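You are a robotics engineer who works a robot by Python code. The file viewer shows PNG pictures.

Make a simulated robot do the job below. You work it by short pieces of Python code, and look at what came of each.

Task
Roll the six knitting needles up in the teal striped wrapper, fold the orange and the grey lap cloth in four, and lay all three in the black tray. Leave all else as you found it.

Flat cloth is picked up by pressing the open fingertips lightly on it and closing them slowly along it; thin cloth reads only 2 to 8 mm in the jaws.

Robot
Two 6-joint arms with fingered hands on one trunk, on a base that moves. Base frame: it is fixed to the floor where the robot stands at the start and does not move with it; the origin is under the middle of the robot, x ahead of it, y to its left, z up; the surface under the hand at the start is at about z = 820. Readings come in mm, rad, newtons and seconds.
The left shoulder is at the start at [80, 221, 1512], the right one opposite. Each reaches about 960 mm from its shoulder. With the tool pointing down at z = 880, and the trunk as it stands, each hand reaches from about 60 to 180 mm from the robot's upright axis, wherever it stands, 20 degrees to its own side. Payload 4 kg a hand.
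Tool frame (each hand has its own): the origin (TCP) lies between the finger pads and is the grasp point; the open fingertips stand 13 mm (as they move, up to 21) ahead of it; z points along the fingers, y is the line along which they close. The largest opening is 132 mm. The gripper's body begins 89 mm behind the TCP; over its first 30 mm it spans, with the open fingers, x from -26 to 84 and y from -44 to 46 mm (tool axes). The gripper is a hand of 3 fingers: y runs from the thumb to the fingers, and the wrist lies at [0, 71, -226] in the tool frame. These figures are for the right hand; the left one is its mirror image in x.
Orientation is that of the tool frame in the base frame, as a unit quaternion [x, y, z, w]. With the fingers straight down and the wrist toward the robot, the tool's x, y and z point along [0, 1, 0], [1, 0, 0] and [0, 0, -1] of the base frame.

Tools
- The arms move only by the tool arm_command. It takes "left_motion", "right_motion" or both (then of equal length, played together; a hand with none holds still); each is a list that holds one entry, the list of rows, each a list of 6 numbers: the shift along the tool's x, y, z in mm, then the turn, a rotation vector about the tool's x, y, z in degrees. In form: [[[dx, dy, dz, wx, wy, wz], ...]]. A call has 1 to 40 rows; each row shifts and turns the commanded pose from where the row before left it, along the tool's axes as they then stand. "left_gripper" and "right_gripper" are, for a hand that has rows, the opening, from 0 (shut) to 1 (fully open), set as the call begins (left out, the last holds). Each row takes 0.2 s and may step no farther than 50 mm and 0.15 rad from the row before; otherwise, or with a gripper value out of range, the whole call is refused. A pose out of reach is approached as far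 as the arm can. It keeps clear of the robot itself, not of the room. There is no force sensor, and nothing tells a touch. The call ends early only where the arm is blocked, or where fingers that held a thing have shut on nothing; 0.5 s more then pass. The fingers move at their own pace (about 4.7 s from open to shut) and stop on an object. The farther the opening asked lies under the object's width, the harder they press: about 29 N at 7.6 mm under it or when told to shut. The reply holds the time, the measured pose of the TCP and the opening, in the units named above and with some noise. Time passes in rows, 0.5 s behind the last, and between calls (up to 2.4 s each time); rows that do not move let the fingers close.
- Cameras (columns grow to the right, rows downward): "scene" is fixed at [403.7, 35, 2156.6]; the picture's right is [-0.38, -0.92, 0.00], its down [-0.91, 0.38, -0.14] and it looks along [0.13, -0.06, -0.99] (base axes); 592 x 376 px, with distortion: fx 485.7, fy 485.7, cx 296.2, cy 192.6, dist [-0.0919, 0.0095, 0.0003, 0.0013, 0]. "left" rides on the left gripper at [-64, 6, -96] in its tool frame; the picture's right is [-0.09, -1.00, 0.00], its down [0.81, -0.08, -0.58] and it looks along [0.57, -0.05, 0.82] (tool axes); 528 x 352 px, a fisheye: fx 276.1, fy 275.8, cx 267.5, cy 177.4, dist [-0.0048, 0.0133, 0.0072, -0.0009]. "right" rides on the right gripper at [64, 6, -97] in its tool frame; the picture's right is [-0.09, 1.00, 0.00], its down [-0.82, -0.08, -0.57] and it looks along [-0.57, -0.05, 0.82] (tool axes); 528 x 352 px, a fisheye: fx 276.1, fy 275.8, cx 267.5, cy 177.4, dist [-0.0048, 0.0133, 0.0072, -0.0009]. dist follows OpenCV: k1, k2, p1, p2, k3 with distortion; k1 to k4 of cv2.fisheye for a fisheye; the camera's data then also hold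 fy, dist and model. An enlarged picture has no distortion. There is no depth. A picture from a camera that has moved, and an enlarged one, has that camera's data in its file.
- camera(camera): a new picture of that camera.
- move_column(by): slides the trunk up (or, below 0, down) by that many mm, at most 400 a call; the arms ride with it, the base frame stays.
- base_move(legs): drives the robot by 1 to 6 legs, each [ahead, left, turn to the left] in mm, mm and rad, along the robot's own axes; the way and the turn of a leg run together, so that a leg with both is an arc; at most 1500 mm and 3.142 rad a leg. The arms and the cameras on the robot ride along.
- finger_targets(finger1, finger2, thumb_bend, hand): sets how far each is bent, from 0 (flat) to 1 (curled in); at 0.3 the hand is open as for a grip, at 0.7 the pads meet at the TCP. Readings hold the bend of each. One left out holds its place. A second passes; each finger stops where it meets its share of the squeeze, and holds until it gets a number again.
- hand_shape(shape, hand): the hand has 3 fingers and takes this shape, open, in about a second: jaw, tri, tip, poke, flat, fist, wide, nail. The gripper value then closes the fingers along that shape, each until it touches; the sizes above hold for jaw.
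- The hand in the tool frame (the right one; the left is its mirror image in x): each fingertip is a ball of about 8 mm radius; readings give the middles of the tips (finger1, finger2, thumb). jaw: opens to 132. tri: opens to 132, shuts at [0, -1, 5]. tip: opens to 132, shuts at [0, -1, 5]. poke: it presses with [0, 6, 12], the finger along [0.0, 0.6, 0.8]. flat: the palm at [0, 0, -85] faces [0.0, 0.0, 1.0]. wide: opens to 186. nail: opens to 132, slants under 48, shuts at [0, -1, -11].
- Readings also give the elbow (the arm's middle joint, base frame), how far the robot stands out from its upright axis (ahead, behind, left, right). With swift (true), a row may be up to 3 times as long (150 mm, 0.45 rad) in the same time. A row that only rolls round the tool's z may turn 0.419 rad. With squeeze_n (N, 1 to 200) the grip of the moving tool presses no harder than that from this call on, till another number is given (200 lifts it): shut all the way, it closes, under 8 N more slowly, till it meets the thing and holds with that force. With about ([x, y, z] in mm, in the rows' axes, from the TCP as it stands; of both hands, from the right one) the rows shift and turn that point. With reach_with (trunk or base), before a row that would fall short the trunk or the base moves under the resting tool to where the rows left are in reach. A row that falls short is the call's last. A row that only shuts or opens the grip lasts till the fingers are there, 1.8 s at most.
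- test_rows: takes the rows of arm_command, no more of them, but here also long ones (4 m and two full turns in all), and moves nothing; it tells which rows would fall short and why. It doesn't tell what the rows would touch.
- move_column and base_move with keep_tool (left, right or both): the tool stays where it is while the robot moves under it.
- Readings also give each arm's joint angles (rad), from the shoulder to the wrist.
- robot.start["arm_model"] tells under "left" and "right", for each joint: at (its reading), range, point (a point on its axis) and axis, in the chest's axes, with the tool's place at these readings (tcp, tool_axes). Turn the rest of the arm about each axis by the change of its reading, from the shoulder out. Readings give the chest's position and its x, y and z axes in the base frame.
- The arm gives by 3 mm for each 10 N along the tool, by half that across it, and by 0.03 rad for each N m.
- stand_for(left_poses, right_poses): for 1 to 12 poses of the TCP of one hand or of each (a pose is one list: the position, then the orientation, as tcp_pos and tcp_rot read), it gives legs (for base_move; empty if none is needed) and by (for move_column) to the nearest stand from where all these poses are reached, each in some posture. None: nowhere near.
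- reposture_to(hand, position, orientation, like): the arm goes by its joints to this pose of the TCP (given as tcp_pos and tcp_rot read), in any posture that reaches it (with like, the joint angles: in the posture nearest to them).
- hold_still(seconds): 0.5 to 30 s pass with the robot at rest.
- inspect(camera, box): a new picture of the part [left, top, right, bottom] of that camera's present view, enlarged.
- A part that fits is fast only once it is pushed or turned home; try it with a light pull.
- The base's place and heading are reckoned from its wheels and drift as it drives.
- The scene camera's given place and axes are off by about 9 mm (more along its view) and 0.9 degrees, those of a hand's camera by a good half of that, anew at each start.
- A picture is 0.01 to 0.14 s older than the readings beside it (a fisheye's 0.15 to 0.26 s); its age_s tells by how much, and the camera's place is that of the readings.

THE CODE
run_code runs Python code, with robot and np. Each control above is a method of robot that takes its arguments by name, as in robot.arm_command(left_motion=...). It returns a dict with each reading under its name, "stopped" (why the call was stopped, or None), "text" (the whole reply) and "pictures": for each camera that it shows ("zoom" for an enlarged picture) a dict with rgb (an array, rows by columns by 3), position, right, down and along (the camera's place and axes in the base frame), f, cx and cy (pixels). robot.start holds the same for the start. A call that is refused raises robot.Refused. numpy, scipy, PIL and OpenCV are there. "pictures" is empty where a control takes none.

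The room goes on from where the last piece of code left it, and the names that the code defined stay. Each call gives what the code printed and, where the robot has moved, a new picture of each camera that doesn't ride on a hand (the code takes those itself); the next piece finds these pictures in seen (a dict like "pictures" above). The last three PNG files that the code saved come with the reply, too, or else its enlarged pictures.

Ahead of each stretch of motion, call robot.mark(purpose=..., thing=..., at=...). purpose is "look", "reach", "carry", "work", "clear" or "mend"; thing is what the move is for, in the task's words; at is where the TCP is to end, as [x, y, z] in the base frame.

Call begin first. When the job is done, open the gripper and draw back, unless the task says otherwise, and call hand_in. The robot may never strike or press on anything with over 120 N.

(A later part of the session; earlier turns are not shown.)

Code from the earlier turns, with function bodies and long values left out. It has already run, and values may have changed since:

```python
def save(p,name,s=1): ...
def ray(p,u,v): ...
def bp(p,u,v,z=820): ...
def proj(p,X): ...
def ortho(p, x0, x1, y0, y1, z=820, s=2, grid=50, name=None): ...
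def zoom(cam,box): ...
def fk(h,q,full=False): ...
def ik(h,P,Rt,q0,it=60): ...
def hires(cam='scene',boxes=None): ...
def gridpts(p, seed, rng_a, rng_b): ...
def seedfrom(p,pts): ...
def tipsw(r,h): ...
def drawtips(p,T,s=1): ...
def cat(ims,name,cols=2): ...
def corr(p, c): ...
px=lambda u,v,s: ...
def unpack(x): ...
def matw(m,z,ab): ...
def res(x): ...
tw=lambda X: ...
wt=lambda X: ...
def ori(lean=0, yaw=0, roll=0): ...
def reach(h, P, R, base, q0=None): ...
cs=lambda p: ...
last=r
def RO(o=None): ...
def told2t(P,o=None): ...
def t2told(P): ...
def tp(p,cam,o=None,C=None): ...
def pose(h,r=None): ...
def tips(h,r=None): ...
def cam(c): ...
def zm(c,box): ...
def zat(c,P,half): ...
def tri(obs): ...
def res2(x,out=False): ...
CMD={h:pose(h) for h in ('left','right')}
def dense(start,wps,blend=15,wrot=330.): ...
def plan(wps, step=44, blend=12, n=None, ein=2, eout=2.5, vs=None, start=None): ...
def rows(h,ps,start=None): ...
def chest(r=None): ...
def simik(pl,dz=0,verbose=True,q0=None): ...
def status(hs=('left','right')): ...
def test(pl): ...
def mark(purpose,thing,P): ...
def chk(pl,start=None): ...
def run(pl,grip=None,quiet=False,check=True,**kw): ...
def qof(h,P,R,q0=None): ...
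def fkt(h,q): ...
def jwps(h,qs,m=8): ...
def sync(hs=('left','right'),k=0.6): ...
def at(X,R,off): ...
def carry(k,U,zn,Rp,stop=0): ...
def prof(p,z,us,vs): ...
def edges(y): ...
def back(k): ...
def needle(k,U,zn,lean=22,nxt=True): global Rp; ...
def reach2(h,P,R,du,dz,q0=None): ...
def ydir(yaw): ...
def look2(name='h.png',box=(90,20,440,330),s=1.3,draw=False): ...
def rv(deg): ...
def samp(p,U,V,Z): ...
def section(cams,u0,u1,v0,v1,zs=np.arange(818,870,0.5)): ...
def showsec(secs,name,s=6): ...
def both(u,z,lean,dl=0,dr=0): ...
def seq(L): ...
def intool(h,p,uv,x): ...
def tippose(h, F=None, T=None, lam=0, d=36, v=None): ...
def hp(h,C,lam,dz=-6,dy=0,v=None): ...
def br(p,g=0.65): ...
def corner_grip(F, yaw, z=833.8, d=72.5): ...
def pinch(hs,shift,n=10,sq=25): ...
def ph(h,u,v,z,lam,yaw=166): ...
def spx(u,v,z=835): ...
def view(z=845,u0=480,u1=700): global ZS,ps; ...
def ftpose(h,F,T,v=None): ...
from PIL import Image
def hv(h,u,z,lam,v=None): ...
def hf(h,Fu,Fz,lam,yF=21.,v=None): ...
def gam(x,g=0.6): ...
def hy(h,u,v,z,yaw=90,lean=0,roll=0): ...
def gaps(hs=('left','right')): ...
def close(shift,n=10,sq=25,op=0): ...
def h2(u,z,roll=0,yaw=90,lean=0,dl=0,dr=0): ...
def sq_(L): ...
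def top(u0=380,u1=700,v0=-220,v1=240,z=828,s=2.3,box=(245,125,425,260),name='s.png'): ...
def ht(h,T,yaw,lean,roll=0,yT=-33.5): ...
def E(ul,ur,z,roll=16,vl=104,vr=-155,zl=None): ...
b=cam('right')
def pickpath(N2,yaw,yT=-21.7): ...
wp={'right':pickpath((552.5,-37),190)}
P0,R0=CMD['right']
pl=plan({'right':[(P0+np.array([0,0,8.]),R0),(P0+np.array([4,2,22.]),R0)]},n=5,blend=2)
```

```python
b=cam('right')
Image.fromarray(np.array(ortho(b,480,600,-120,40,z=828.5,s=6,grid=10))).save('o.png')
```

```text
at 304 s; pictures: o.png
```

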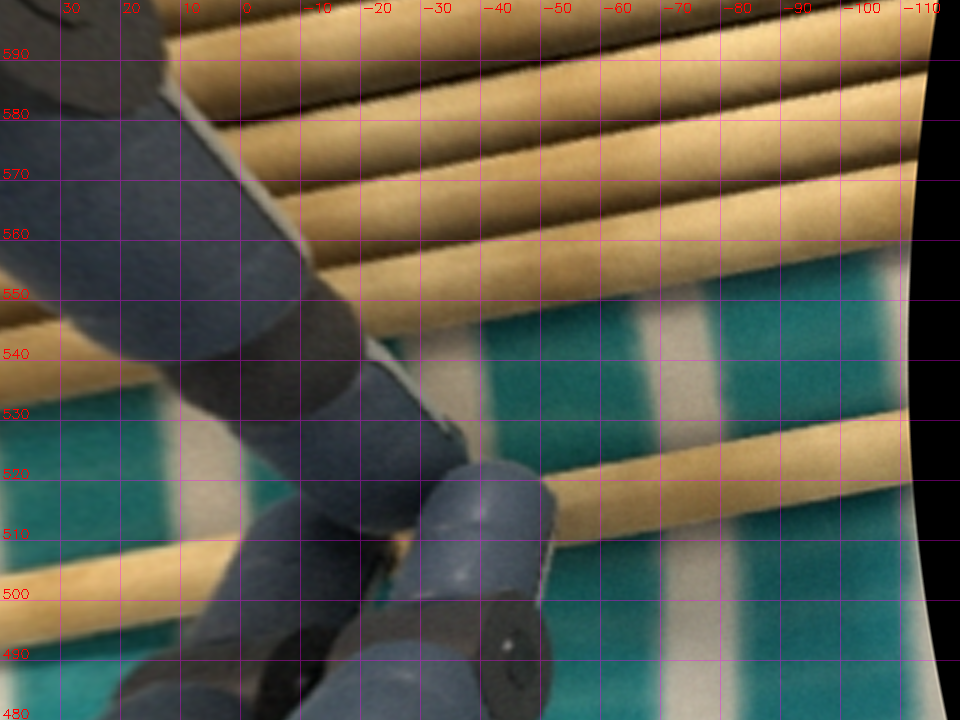

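```python
pl=plan({'right':[hy('right',514,-43,852,188),hy('right',513.8,-43,833.6,188)]},n=7,blend=2,ein=4)
mark('mend','knitting needles',[513.8,-43,833.6])
run(pl,{'right':20},squeeze_n=25)
run(plan({'right':[CMD['right']]},n=7),{'right':0},squeeze_n=4)
print(tips('right'))
look2('h.png')
```

```text
right P [513.4 -43.  834.8] err [-0.4 -0.   1.2] rerr [-0.1 -0.1  0.2] w 21.0 tips [[11.6, 18.0, 4.6], [-12.1, 18.3, 4.6], [-0.3, -19.4, 3.8]] q [-0.445, -0.101, 0.0, 1.567, -0.267, -0.803, -2.728]
t 306.0 stopped None chest z 1511.7
right P [514.3 -42.8 834.9] err [0.5 0.2 1.3] rerr [-0.1 -0.4  0.2] w 8.1 tips [[11.3, 12.3, 4.7], [-12.3, 11.9, 4.5], [-0.4, -12.4, 4.5]] q [-0.445, -0.101, 0.0, 1.566, -0.267, -0.801, -2.728]
t 308.4 stopped None chest z 1511.6
[[503.737 -55.73  830.156]
 [500.776 -32.313 830.301]
 [526.521 -40.636 830.471]]
at 308 s; pictures: scene, h.png
```

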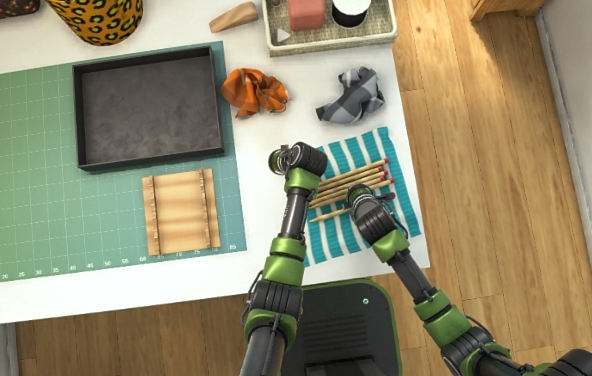

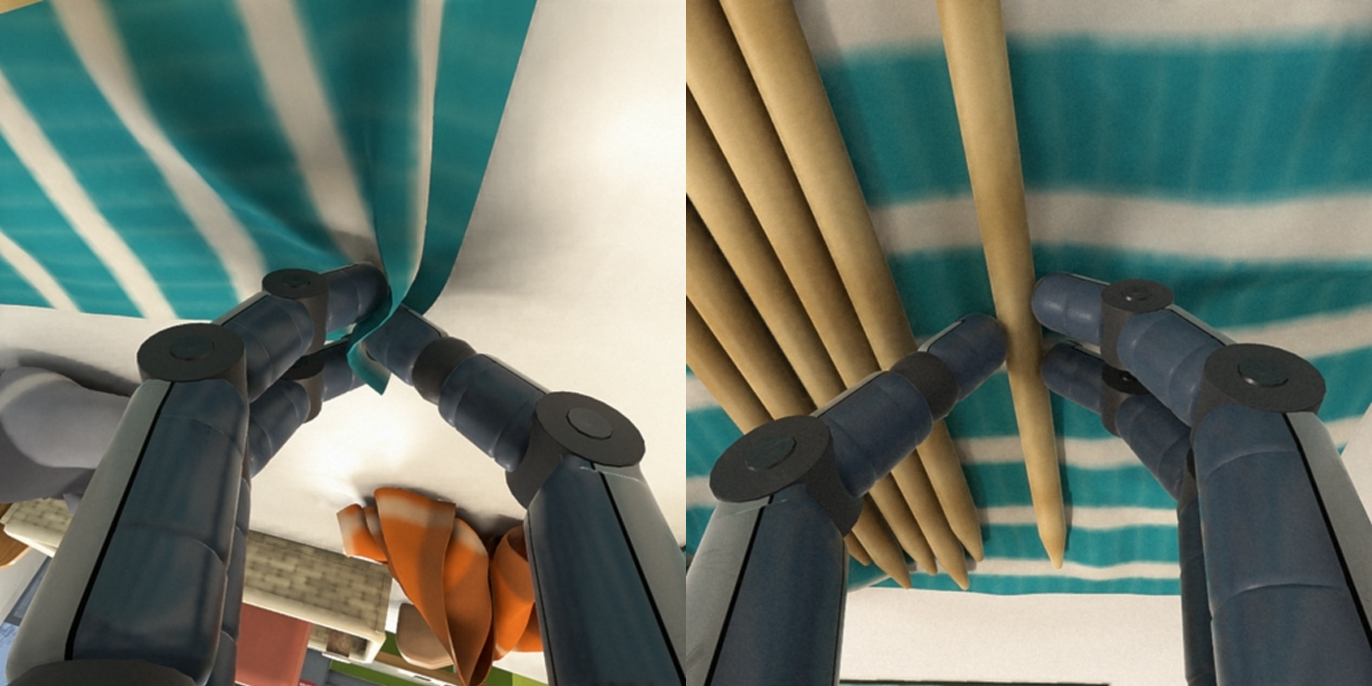

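```python
wp={'right':[hy('right',513.8,-43,846,188),hy('right',520,-41,858,187),hy('right',582,-29,860,181.5),hy('right',592,-28,856,181),hy('right',592,-28,848,181)]}
pl=plan(wp,blend=4,step=20,ein=3)
mark('carry','knitting needles',wp['right'][-1][0])
run(pl)
look2('h.png')
c=top(450,740,box=(245,125,435,300))
```

```text
right P [591.6 -28.1 848. ] err [-0.4 -0.1 -0. ] rerr [-0.   0.2  0.3] w 7.8 tips [[11.3, 12.3, 4.7], [-12.3, 11.9, 4.5], [-0.5, -12.2, 3.1]] q [-0.415, 0.112, 0.0, 1.37, -0.326, -0.848, -2.621]
t 310.7 stopped None chest z 1511.6
at 311 s; pictures: scene, h.png, s.png
```

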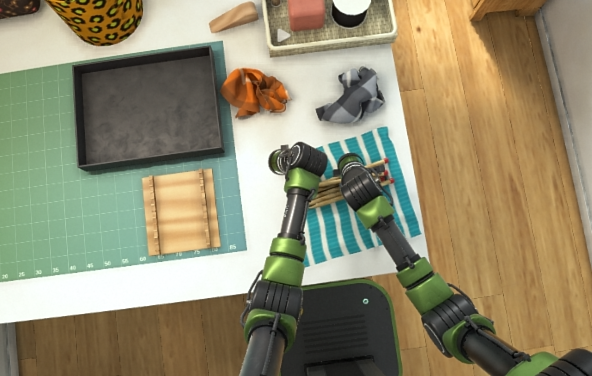

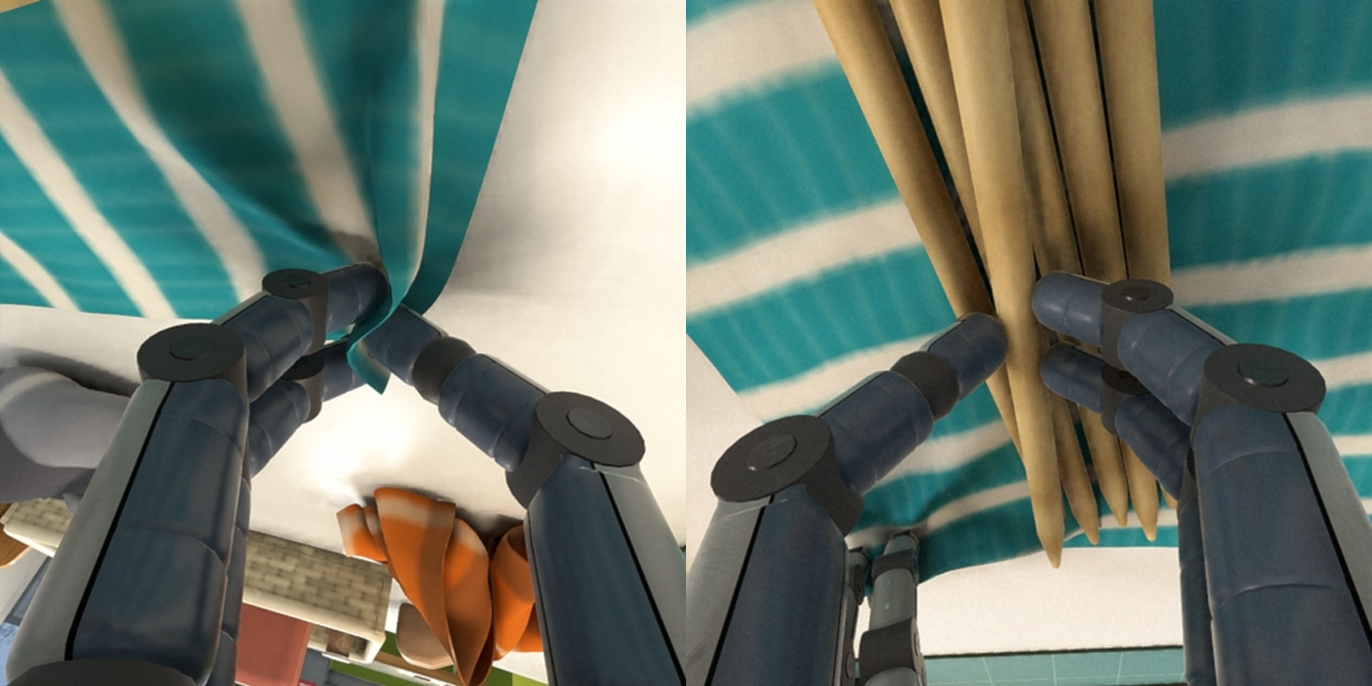

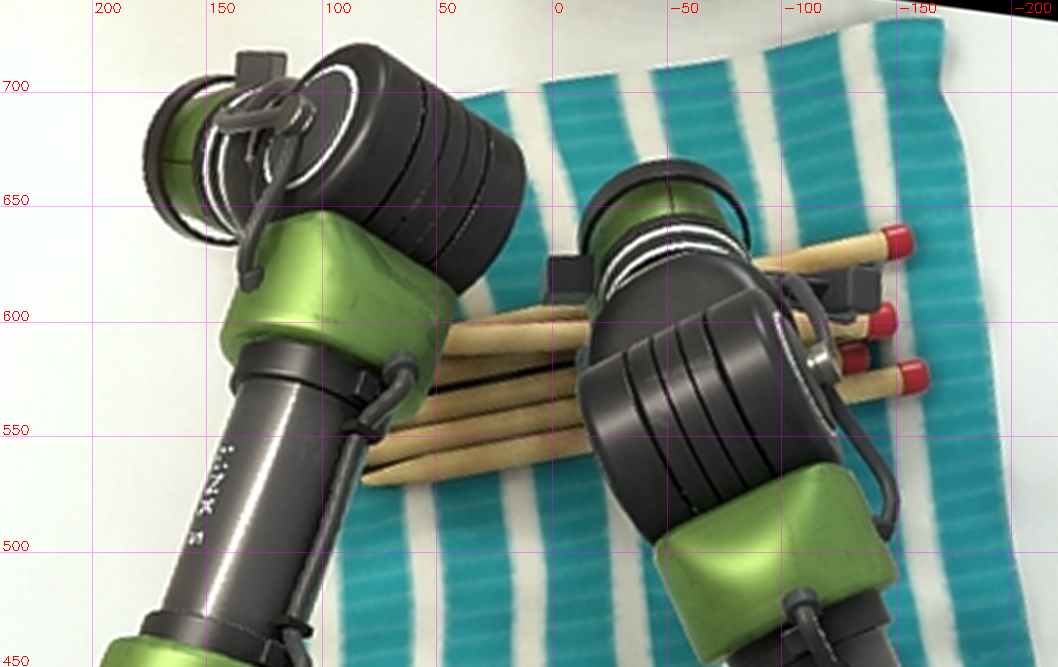

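```python
wp={'right':[hy('right',592,-28,849,181),hy('right',591,-28,866,181),hy('right',560,-36,868,186),hy('right',540,-40,860,188)]}
pl=plan(wp,blend=5,n=10,ein=6)
mark('reach','knitting needles',[526,-42,834])
run(pl,{'right':20},squeeze_n=25)
look2('h.png')
b=cam('right')
Image.fromarray(np.array(ortho(b,520,640,-130,100,z=830,s=4.5,grid=10))).save('o.png')
c=top(450,740,box=(245,125,435,300))
```

```text
right P [539.9 -40.1 859.5] err [-0.1 -0.1 -0.5] rerr [-0.   0.2 -0.1] w 18.9 tips [[11.6, 17.4, 4.8], [-11.7, 17.9, 4.9], [0.5, -19.2, 3.9]] q [-0.421, -0.045, 0.0, 1.583, -0.229, -0.871, -2.782]
t 313.0 stopped None chest z 1511.6
at 313 s; pictures: scene, h.png, o.png, s.png
```

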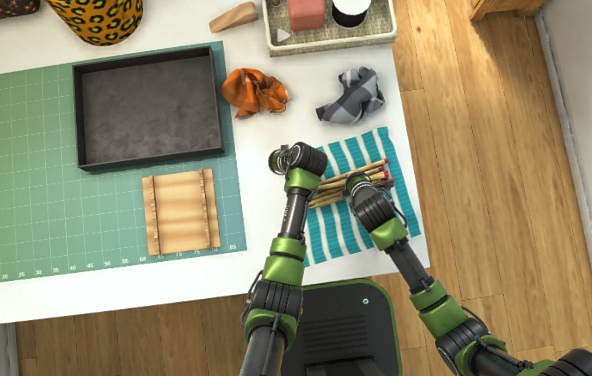

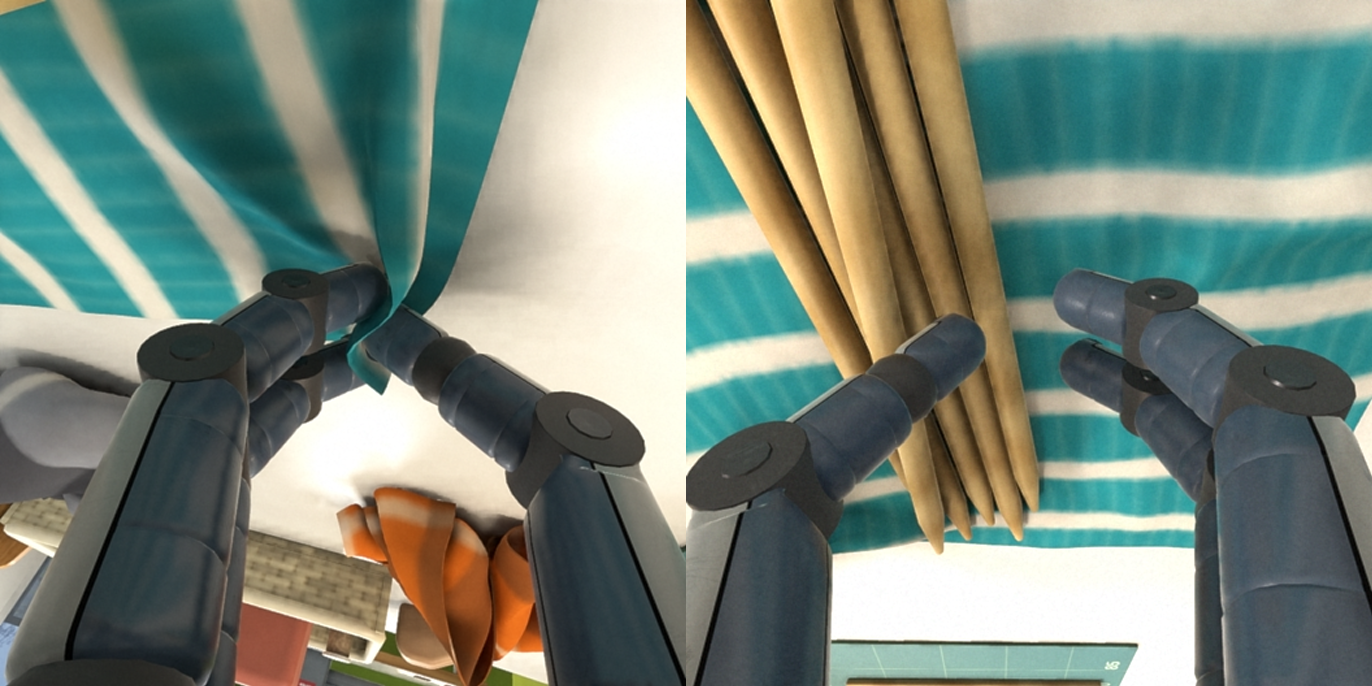

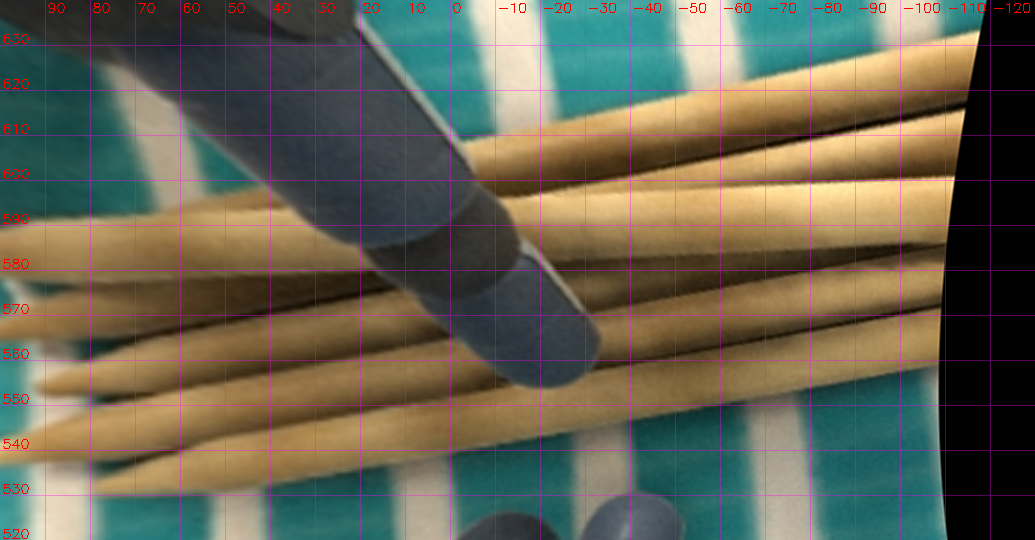

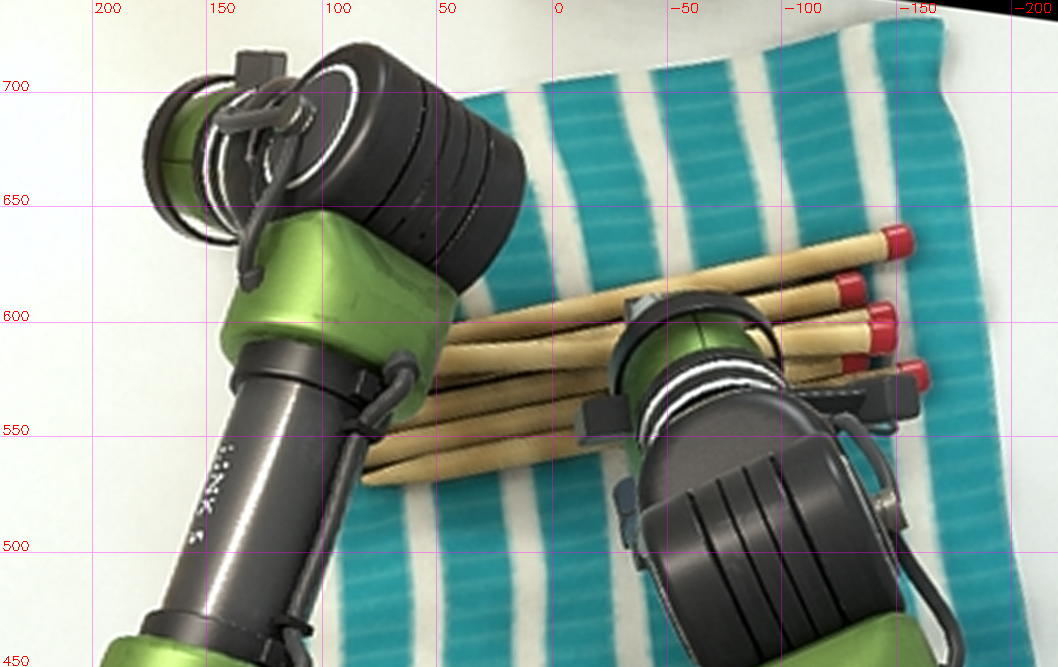

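```python
n=ori(0,188)[:,1]; N3=np.array([565.5,-39.])
wp={'right':[ht('right',np.array([N3[0],N3[1],z])+d*n,188,0,yT=-19.2) for d,z in ((7,849),(8,843),(13.5,839),(19,835),(21,832),(21,829.6))]}
pl=plan(wp,blend=1.5,n=9)
mark('reach','knitting needles',wp['right'][-1][0])
run(pl)
run(plan({'right':[CMD['right']]},n=7),{'right':0},squeeze_n=4)
print(tips('right'))
look2('h.png')
```

```text
right P [530.3 -43.2 841.7] err [4.6 1.4 8.1] rerr [ 0.2 -1.  -0.1] w 21.0 tips [[11.6, 17.4, 4.8], [-11.7, 17.9, 4.9], [0.5, -19.2, 3.9]] q [-0.426, -0.072, 0.0, 1.553, -0.251, -0.799, -2.752]
t 315.3 stopped None chest z 1511.8
right P [525.7 -44.7 834.4] err [ 0.  -0.1  0.8] rerr [-0.   0.2 -0.1] w 10.8 tips [[12.1, 5.9, 5.4], [-12.0, 5.7, 6.1], [-0.2, -19.1, 3.1]] q [-0.424, -0.072, 0.0, 1.536, -0.248, -0.801, -2.752]
t 318.5 stopped None chest z 1511.6
[[521.505 -57.456 829.019]
 [518.408 -33.555 828.314]
 [544.596 -41.854 831.246]]
at 319 s; pictures: scene, h.png
```

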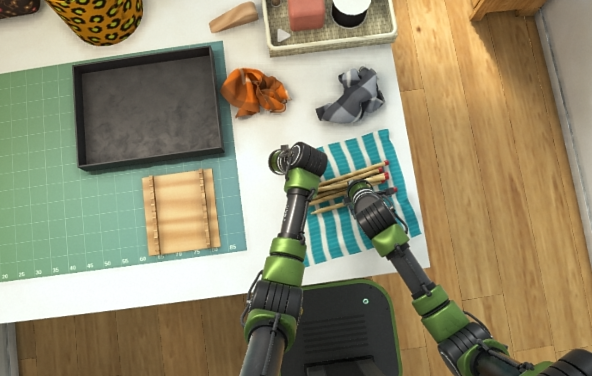

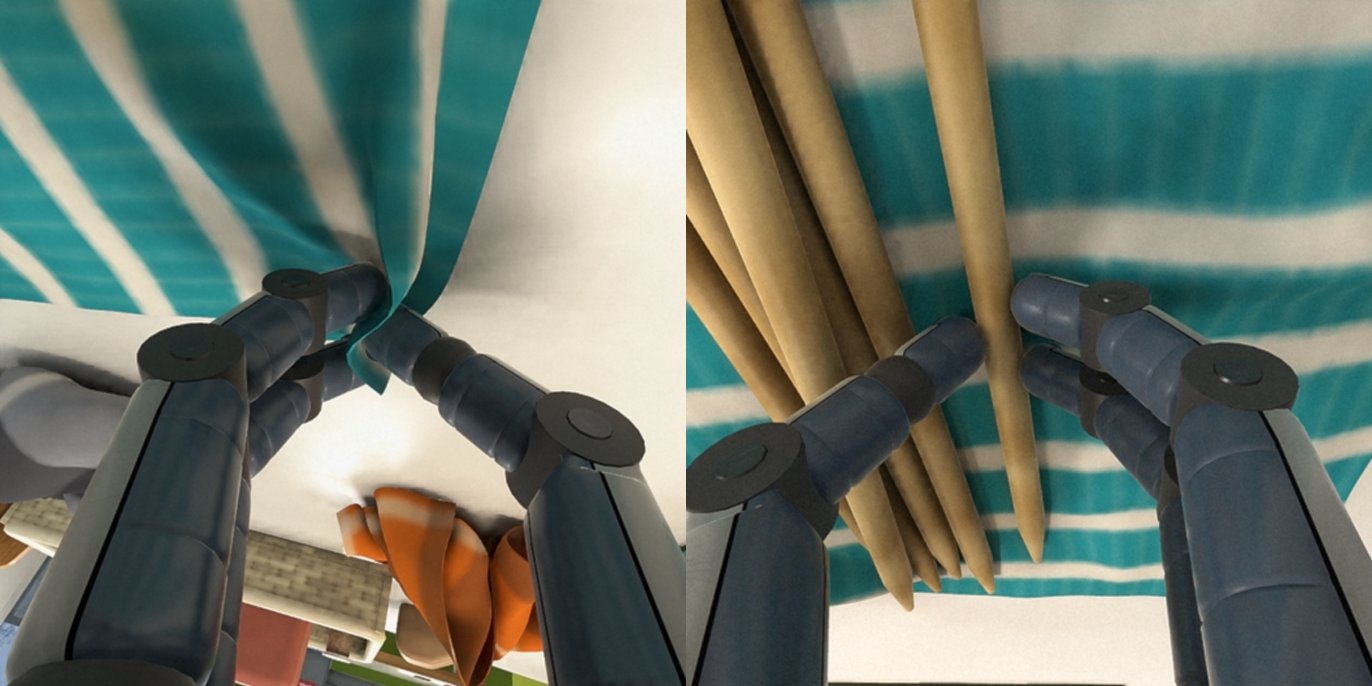

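```python
off=np.array([0,-6.6,6.0])
def hn(N,yaw,lam):
    R=ori(lam,yaw); return (np.array(N,float)-R@off,R)
N0=CMD['right'][0]+CMD['right'][1]@off; print(N0)
wp={'right':[hn(N0+[0,0,12],188,0),hn(N0+[4,2,32],187,4),hn((585,-29,868),185,20),hn((601.5,-28,860),184.5,25),hn((601.5,-28,846),184.5,25)]}
PL,RL=CMD['left']
wp['left']=[hy('left',670,103,841,95,l,15) for l in (13,15,19,20,20)]
pl=plan(wp,blend=4,step=22,ein=3)
simik(pl)
mark('carry','knitting needles',wp['right'][-1][0])
run(pl)
look2('h.png')
c=top(450,740,box=(245,125,435,300))
```

```text
[532.227 -43.676 827.6  ]
right n 11 max err 0.0 at 10 qmin [-0.42 -0.06  0.    0.94 -0.24 -1.19 -2.87] qmax [-0.34  0.44  0.    1.58 -0.07 -0.8  -2.76] dq 0.15
left n 11 max err 0.1 at 2 qmin [-0.32  0.35  0.    0.99 -0.55 -1.31 -1.15] qmax [-0.26  0.37  0.    1.03 -0.41 -1.26 -1.08] dq 0.03
STOPPED time_s: 321.3
left_tcp_pos: [674.8, -84.4, 842.2]
left_tcp_rot: [0.967, -0.155, 0.099, 0.174]
left_grip_width: 0.0
left_shape: jaw
left_bend: [0.71, 0.72, 0.71]
left_fingertips: [[-12.0, 4.0, 5.7], [11.9, 2.8, 4.0], [-0.1, -6.5, 3.1]]
left_joint angles: [-0.279, 0.332, 0.0, 1.065, -0.45, -1.295, -1.133]
left_elbow: [338.0, 113.0, 1170.0]
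right_tcp_pos: [539.3, -188.1, 872.2]
right_tcp_rot: [-0.634, 0.761, 0.105, -0.089]
right_grip_width: 0.0
right_shape: jaw
right_bend: [0.71, 0.71, 0.7]
right_fingertips: [[11.9, 4.7, 5.5], [-11.9, 3.7, 5.5], [-0.4, -6.8, 4.6]]
right_joint angles: [-0.375, 0.194, 0.0, 1.368, -0.122, -1.154, -2.845]
right_elbow: [190.0, -217.0, 1151.0]
left joints allow a turn about the tool's z of: [1.396, -4.538]
right joints allow a turn about the tool's z of: [1.047, 0.0]
trunk travel left (down, up): [-764.0, 76.0]
robot x, y, heading: [67.1, 10.1, -0.282]
stands out: [630.0, 290.0, 310.0, 310.0]
chest position: [69.6, 6.9, 1511.6]
chest axes: [[0.9599, -0.2802, -0.0028], [0.2802, 0.9599, -0.0001], [0.0027, -0.0007, 1.0]]
stopped in row 7 (right hand): the held thing left the tool; the commanded pose is now the measured one
right P [567.7 -32.9 872.2] err [0. 0. 0.] rerr [0. 0. 0.] w 0.0 tips [[11.9, 4.7, 5.5], [-11.9, 3.7, 5.5], [-0.4, -6.8, 4.6]] q [-0.375, 0.194, 0.0, 1.368, -0.122, -1.154, -2.845]
left P [670.  103.6 842.2] err [0. 0. 0.] rerr [0. 0. 0.] w 0.0 tips [[-12.0, 4.0, 5.7], [11.9, 2.8, 4.0], [-0.1, -6.5, 3.1]] q [-0.279, 0.332, 0.0, 1.065, -0.45, -1.295, -1.133]
t 321.3 stopped stopped in row 7 (right hand): the held thing left the tool; the commanded pose is now the measured one chest z 1511.6
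at 321 s; pictures: scene, h.png, s.png
```

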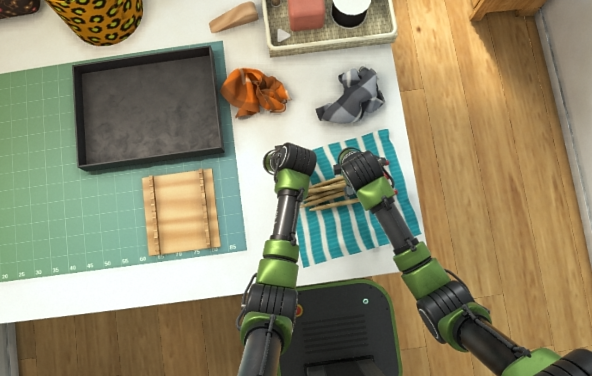

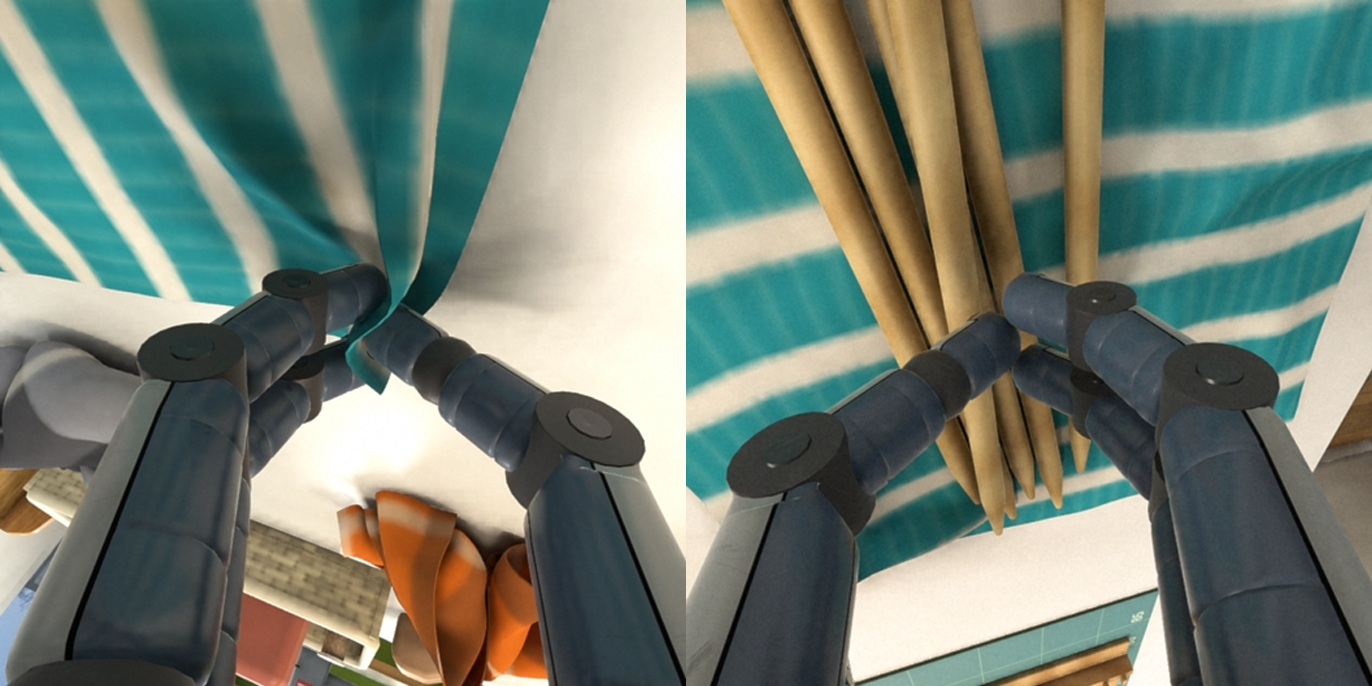

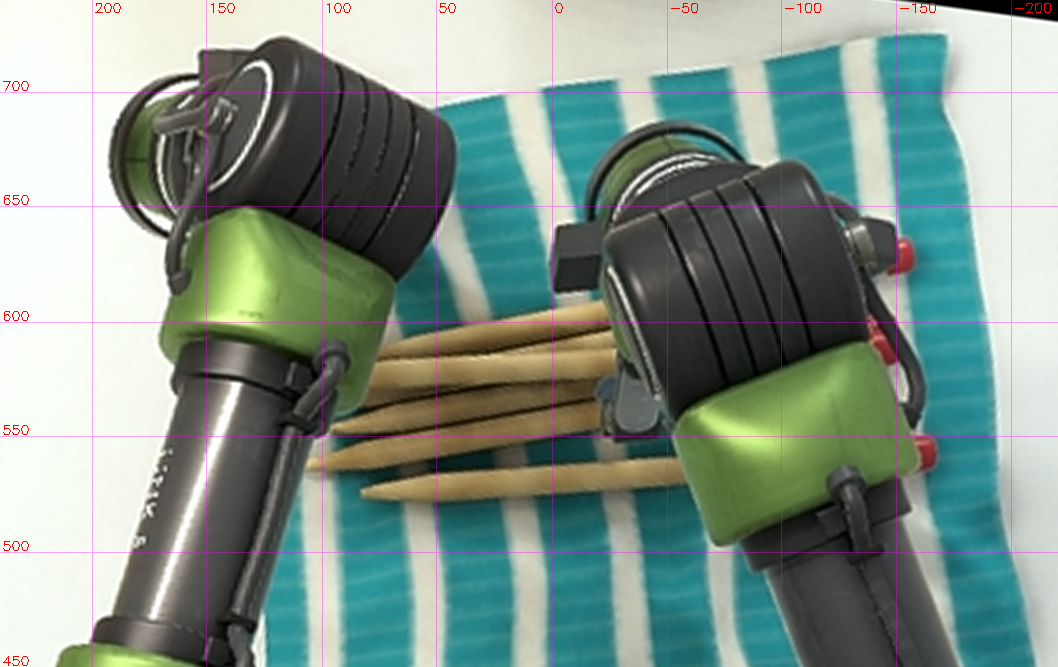

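```python
def htl(T,yaw,lam,yT):
    R=ori(lam,yaw); return (np.array(T,float)-R@np.array([0,yT,4.]),R)
wp={'right':[htl((556,-46,860),184,8,-18),htl((551,-48,846),184,3,-18),htl((551,-48,837.5),184,2.5,-18),htl((546,-48.4,833.3),184,2.5,-18),htl((543.5,-48.6,831.5),184,2,-18),htl((543.5,-48.6,828.8),184,2,-18)]}
pl=plan(wp,blend=1.2,n=12,ein=3)
mark('mend','knitting needles',wp['right'][-1][0])
run(pl,{'right':19},squeeze_n=25)
print(tips('right'))
look2('h0.png')
```

```text
right P [526.2 -49.4 835.6] err [0.5 0.4 2.2] rerr [ 0.2 -0.2  0.1] w 18.6 tips [[12.5, 16.9, 6.3], [-12.3, 16.3, 4.7], [-0.3, -18.9, 3.9]] q [-0.417, -0.056, 0.0, 1.531, -0.274, -0.852, -2.69]
t 324.1 stopped None chest z 1511.7
[[510.063 -63.08  829.805]
 [508.934 -38.301 831.447]
 [544.911 -47.746 831.107]]
at 324 s; pictures: scene, h0.png
```

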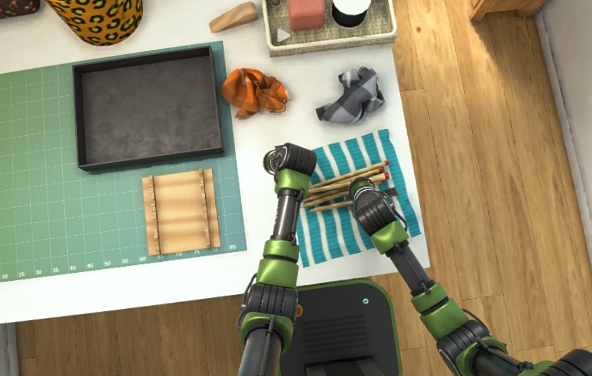

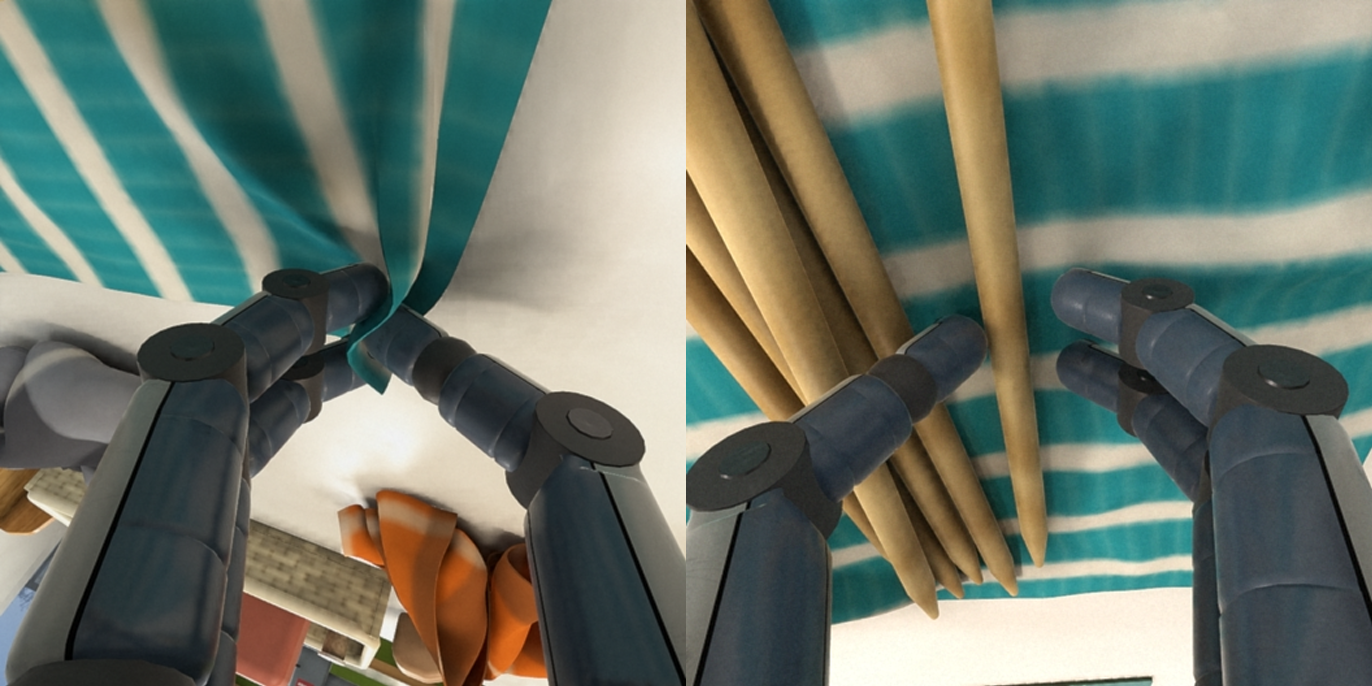

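```python
P0,R0=CMD['right']
P1=P0+np.array([5.0,0.3,0.4]); R1=ori(1,184)
pl=plan({'right':[(P1,R1)]},n=3,ein=1,eout=1)
pl={'right':list(pl['right'])+[pl['right'][-1]]*4}
run(pl,{'right':0},squeeze_n=4)
print(tips('right'))
pl=plan({'right':[(P1+np.array([0,0,14.]),R1)]},n=3)
mark('carry','knitting needles',[600,-28,852])
run(pl)
look2('h.png')
```

```text
right P [530.3 -49.4 835.1] err [-0.4  0.1  1.3] rerr [-0.1 -0.   0.1] w 7.2 tips [[13.1, 11.4, 6.1], [-12.4, 11.5, 5.0], [0.7, -13.3, 4.2]] q [-0.417, -0.054, 0.0, 1.522, -0.286, -0.834, -2.684]
t 325.7 stopped None chest z 1511.6
[[519.735 -63.305 829.216]
 [517.825 -37.875 830.274]
 [543.51  -49.161 830.677]]
right P [530.7 -49.3 847.5] err [-0.   0.2 -0.3] rerr [ 0.1 -0.   0.1] w 7.2 tips [[13.1, 11.4, 6.1], [-12.4, 11.5, 5.0], [0.7, -13.3, 4.2]] q [-0.417, -0.059, 0.0, 1.566, -0.276, -0.871, -2.698]
t 327.0 stopped None chest z 1511.6
at 327 s; pictures: scene, h.png
```

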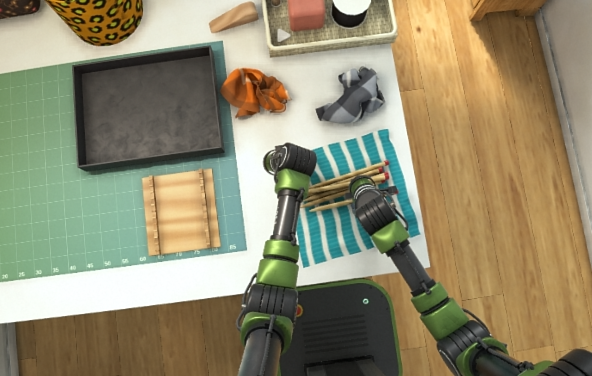

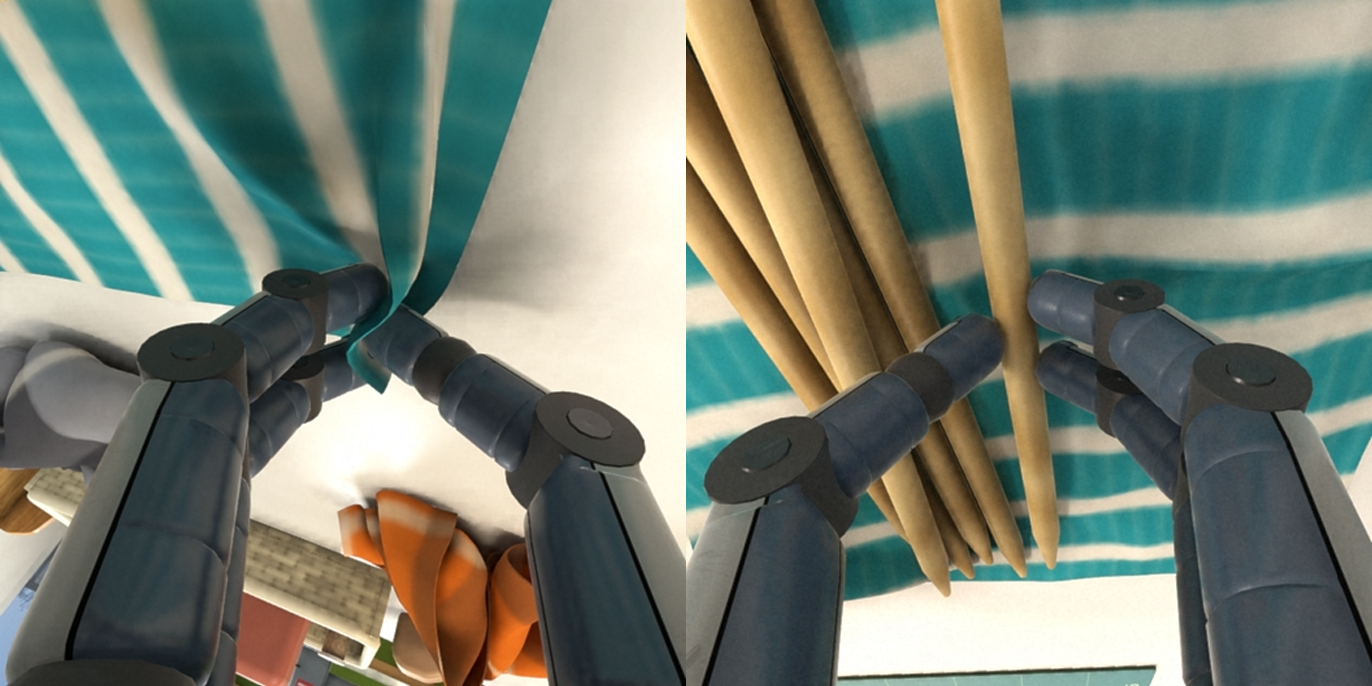

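```python
off=np.array([0,-1.0,6.3])
wp={'right':[hn((534,-47,858),184,4),hn((580,-33,864),184,20),hn((597,-31,858),184,25),hn((597.5,-31,846),184,25)]}
pl=plan(wp,blend=4,step=24,ein=2)
mark('carry','knitting needles',wp['right'][-1][0])
run(pl)
look2('h0.png')
if not last['stopped']:
    P0,R0=CMD['right']
    pl=plan({'right':[(P0+np.array([1,0,0.5]),R0)]},n=2)
    run(pl,{'right':20},squeeze_n=25,quiet=True)
    wp={'right':[hn((606,-32,866),183,22),hy('right',630,-75,900,160,8,0),hy('right',685,-122,890,112,0,8)]}
    pl=plan(wp,blend=10,step=40)
    mark('reach','teal striped wrapper',[712,-130,834])
    run(pl,{'right':51})
look2('h.png')
c=top(450,760,box=(245,115,435,290))
```

```text
right P [599.4 -30.8 852.2] err [0.2 0.1 0.1] rerr [ 0.   0.1 -0. ] w 7.2 tips [[12.2, 10.0, 5.7], [-12.4, 11.5, 5.0], [0.7, -13.3, 4.2]] q [-0.335, 0.422, 0.0, 0.972, -0.072, -1.141, -2.866]
t 329.5 stopped None chest z 1511.6
right P [ 685.1 -122.1  890.4] err [ 0.1 -0.1  0.4] rerr [-0.1 -0.2  0. ] w 50.7 tips [[12.5, 32.8, 5.0], [-11.5, 34.2, 5.4], [-0.5, -34.6, 3.8]] q [-0.262, 0.356, 0.0, 1.155, -0.7, -1.33, -1.541]
t 334.2 stopped None chest z 1511.6
at 334 s; pictures: scene, h0.png, h.png, s.png
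```

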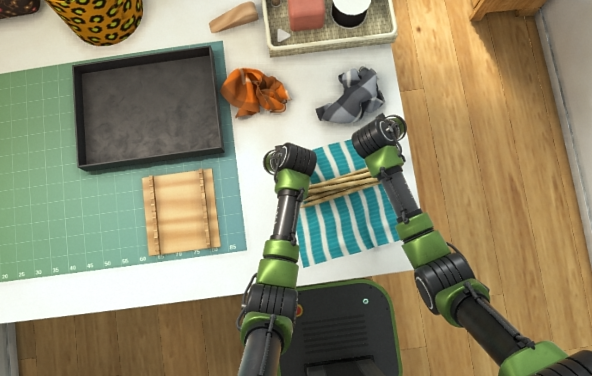

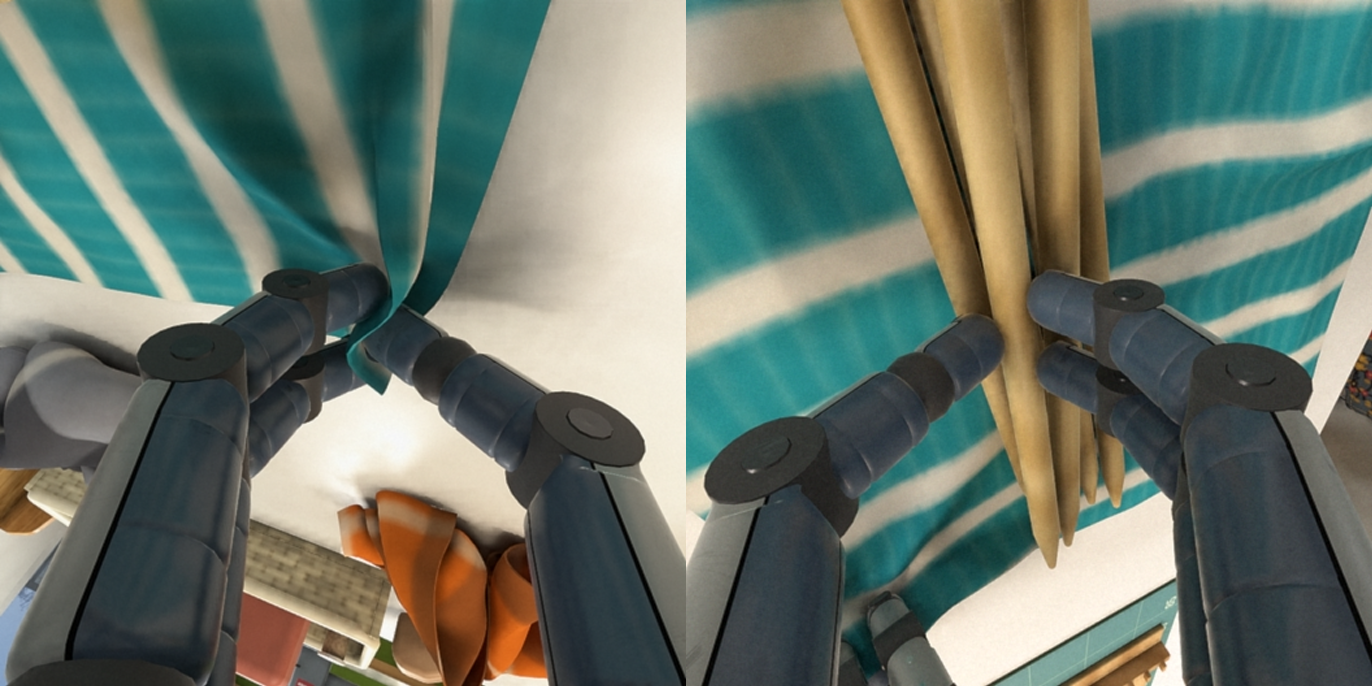

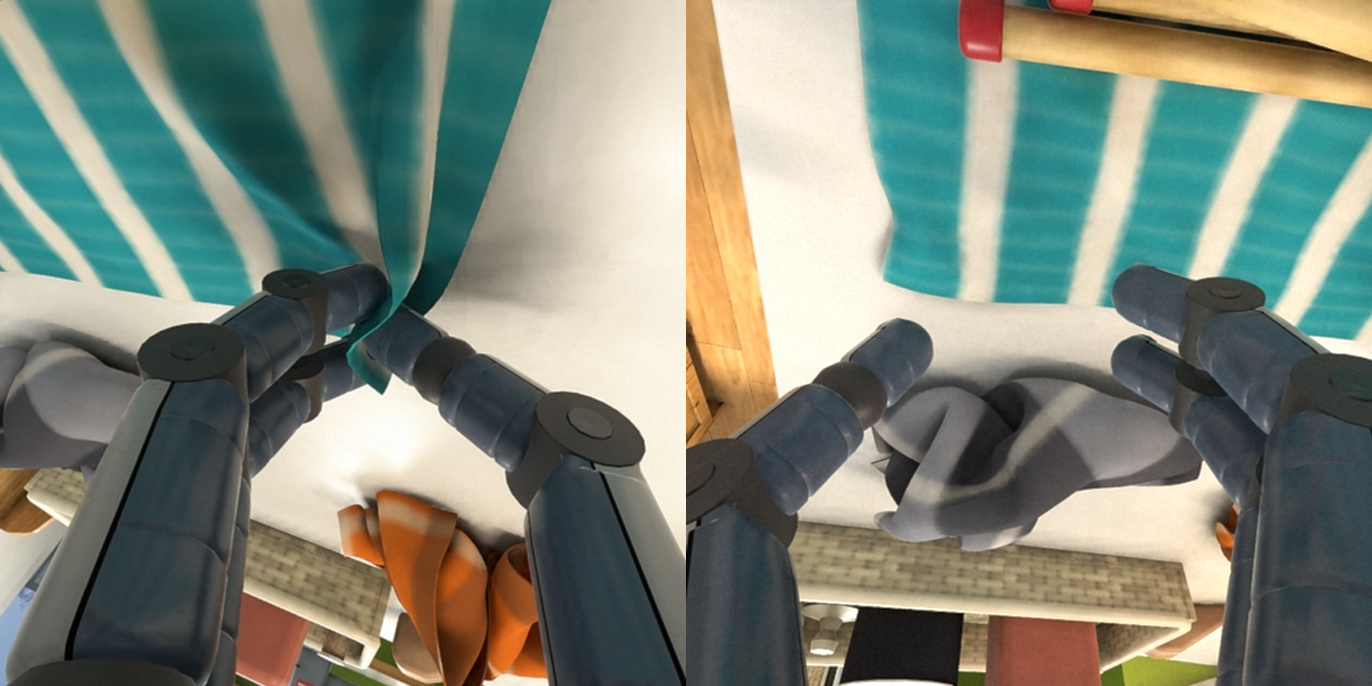

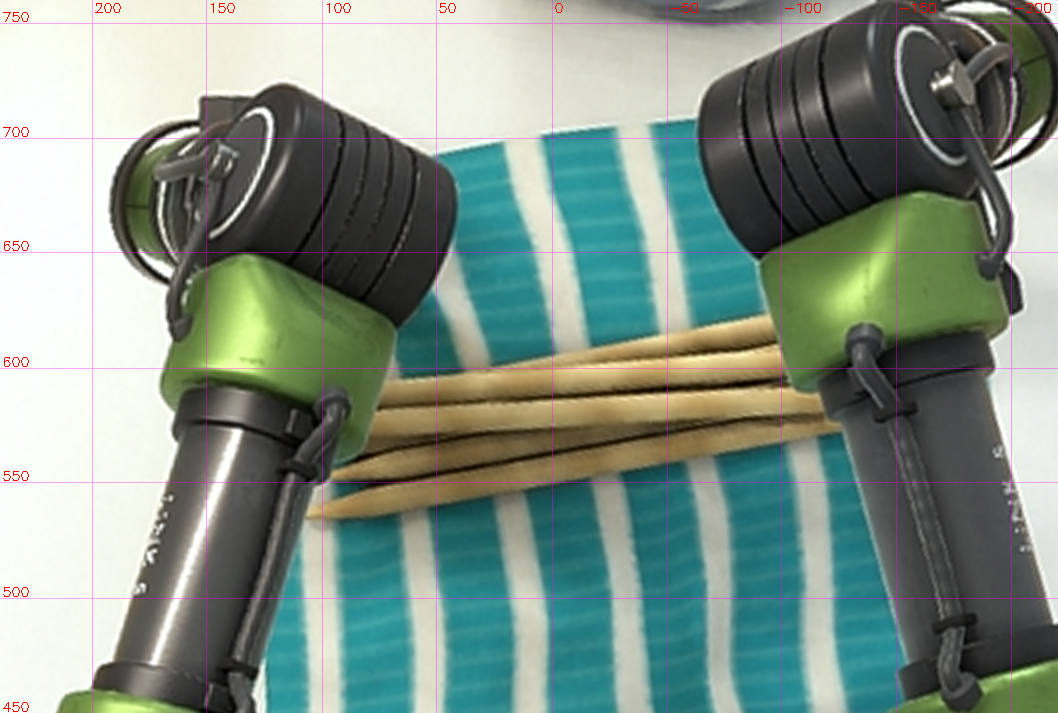

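```python
wp={'right':[hy('right',702,-130,862,105,0,3),hy('right',703,-131,833.8,103,0,1)],
    'left':[hy('left',670,102,842,95,14,15),hy('left',670,101,841,95,8,15)]}
pl=plan(wp,blend=8,n=7)
simik(pl)
mark('reach','teal striped wrapper',wp['right'][-1][0])
run(pl,{'right':51})
yd=CMD['right'][1][:,1]
pl=plan({'right':[(CMD['right'][0]+7*yd,CMD['right'][1])],'left':[hy('left',670,94,841,95,6,15)]},n=10,ein=1,eout=1)
run(pl,{'right':0},squeeze_n=25)
print(gaps())
look2('h.png')
c=top(450,760,box=(245,115,435,290))
```

```text
right n 7 max err 2.0 at 6 qmin [-0.26  0.39  0.    0.3  -0.77 -1.33 -1.52] qmax [-0.25  0.75  0.    1.1  -0.7  -1.17 -1.2 ] dq 0.23
left n 7 max err 0.1 at 2 qmin [-0.36  0.35  0.    0.96 -0.62 -1.34 -1.13] qmax [-0.28  0.39  0.    1.03 -0.46 -1.29 -1.04] dq 0.05
right P [ 705.  -130.9  834.8] err [2.  0.1 1. ] rerr [ 0.4 -0.1  0.2] w 51.0 tips [[12.5, 32.8, 5.0], [-11.7, 33.9, 5.2], [-0.5, -34.6, 3.8]] q [-0.243, 0.723, 0.0, 0.361, -0.759, -1.189, -1.227]
left P [669.6 101.3 841.5] err [-0.4  0.3  0.5] rerr [-0.  -0.2 -0. ] w 0.0 tips [[-12.0, 4.0, 5.7], [11.9, 2.8, 4.0], [-0.1, -6.5, 3.1]] q [-0.361, 0.37, 0.0, 0.993, -0.623, -1.356, -1.038]
t 336.1 stopped None chest z 1511.7
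right P [ 704.7 -122.5  834.7] err [3.3 1.7 0.9] rerr [ 0.1 -0.1  0.1] w 0.0 tips [[11.6, 8.1, 4.1], [-11.9, 1.4, 3.9], [0.7, -1.1, 2.8]] q [-0.26, 0.75, 0.0, 0.305, -0.77, -1.182, -1.19]
left P [670.   94.1 841.7] err [0.  0.1 0.7] rerr [-0.2 -0.1  0. ] w 0.0 tips [[-12.0, 5.5, 6.9], [11.9, 2.8, 4.0], [-0.1, -6.5, 3.1]] q [-0.387, 0.389, 0.0, 0.962, -0.651, -1.372, -1.011]
t 339.6 stopped None chest z 1511.6
{'left': (np.float64(12.0), np.float64(9.3)), 'right': (np.float64(9.2), np.float64(2.5))}
at 340 s; pictures: scene, h.png, s.png
```

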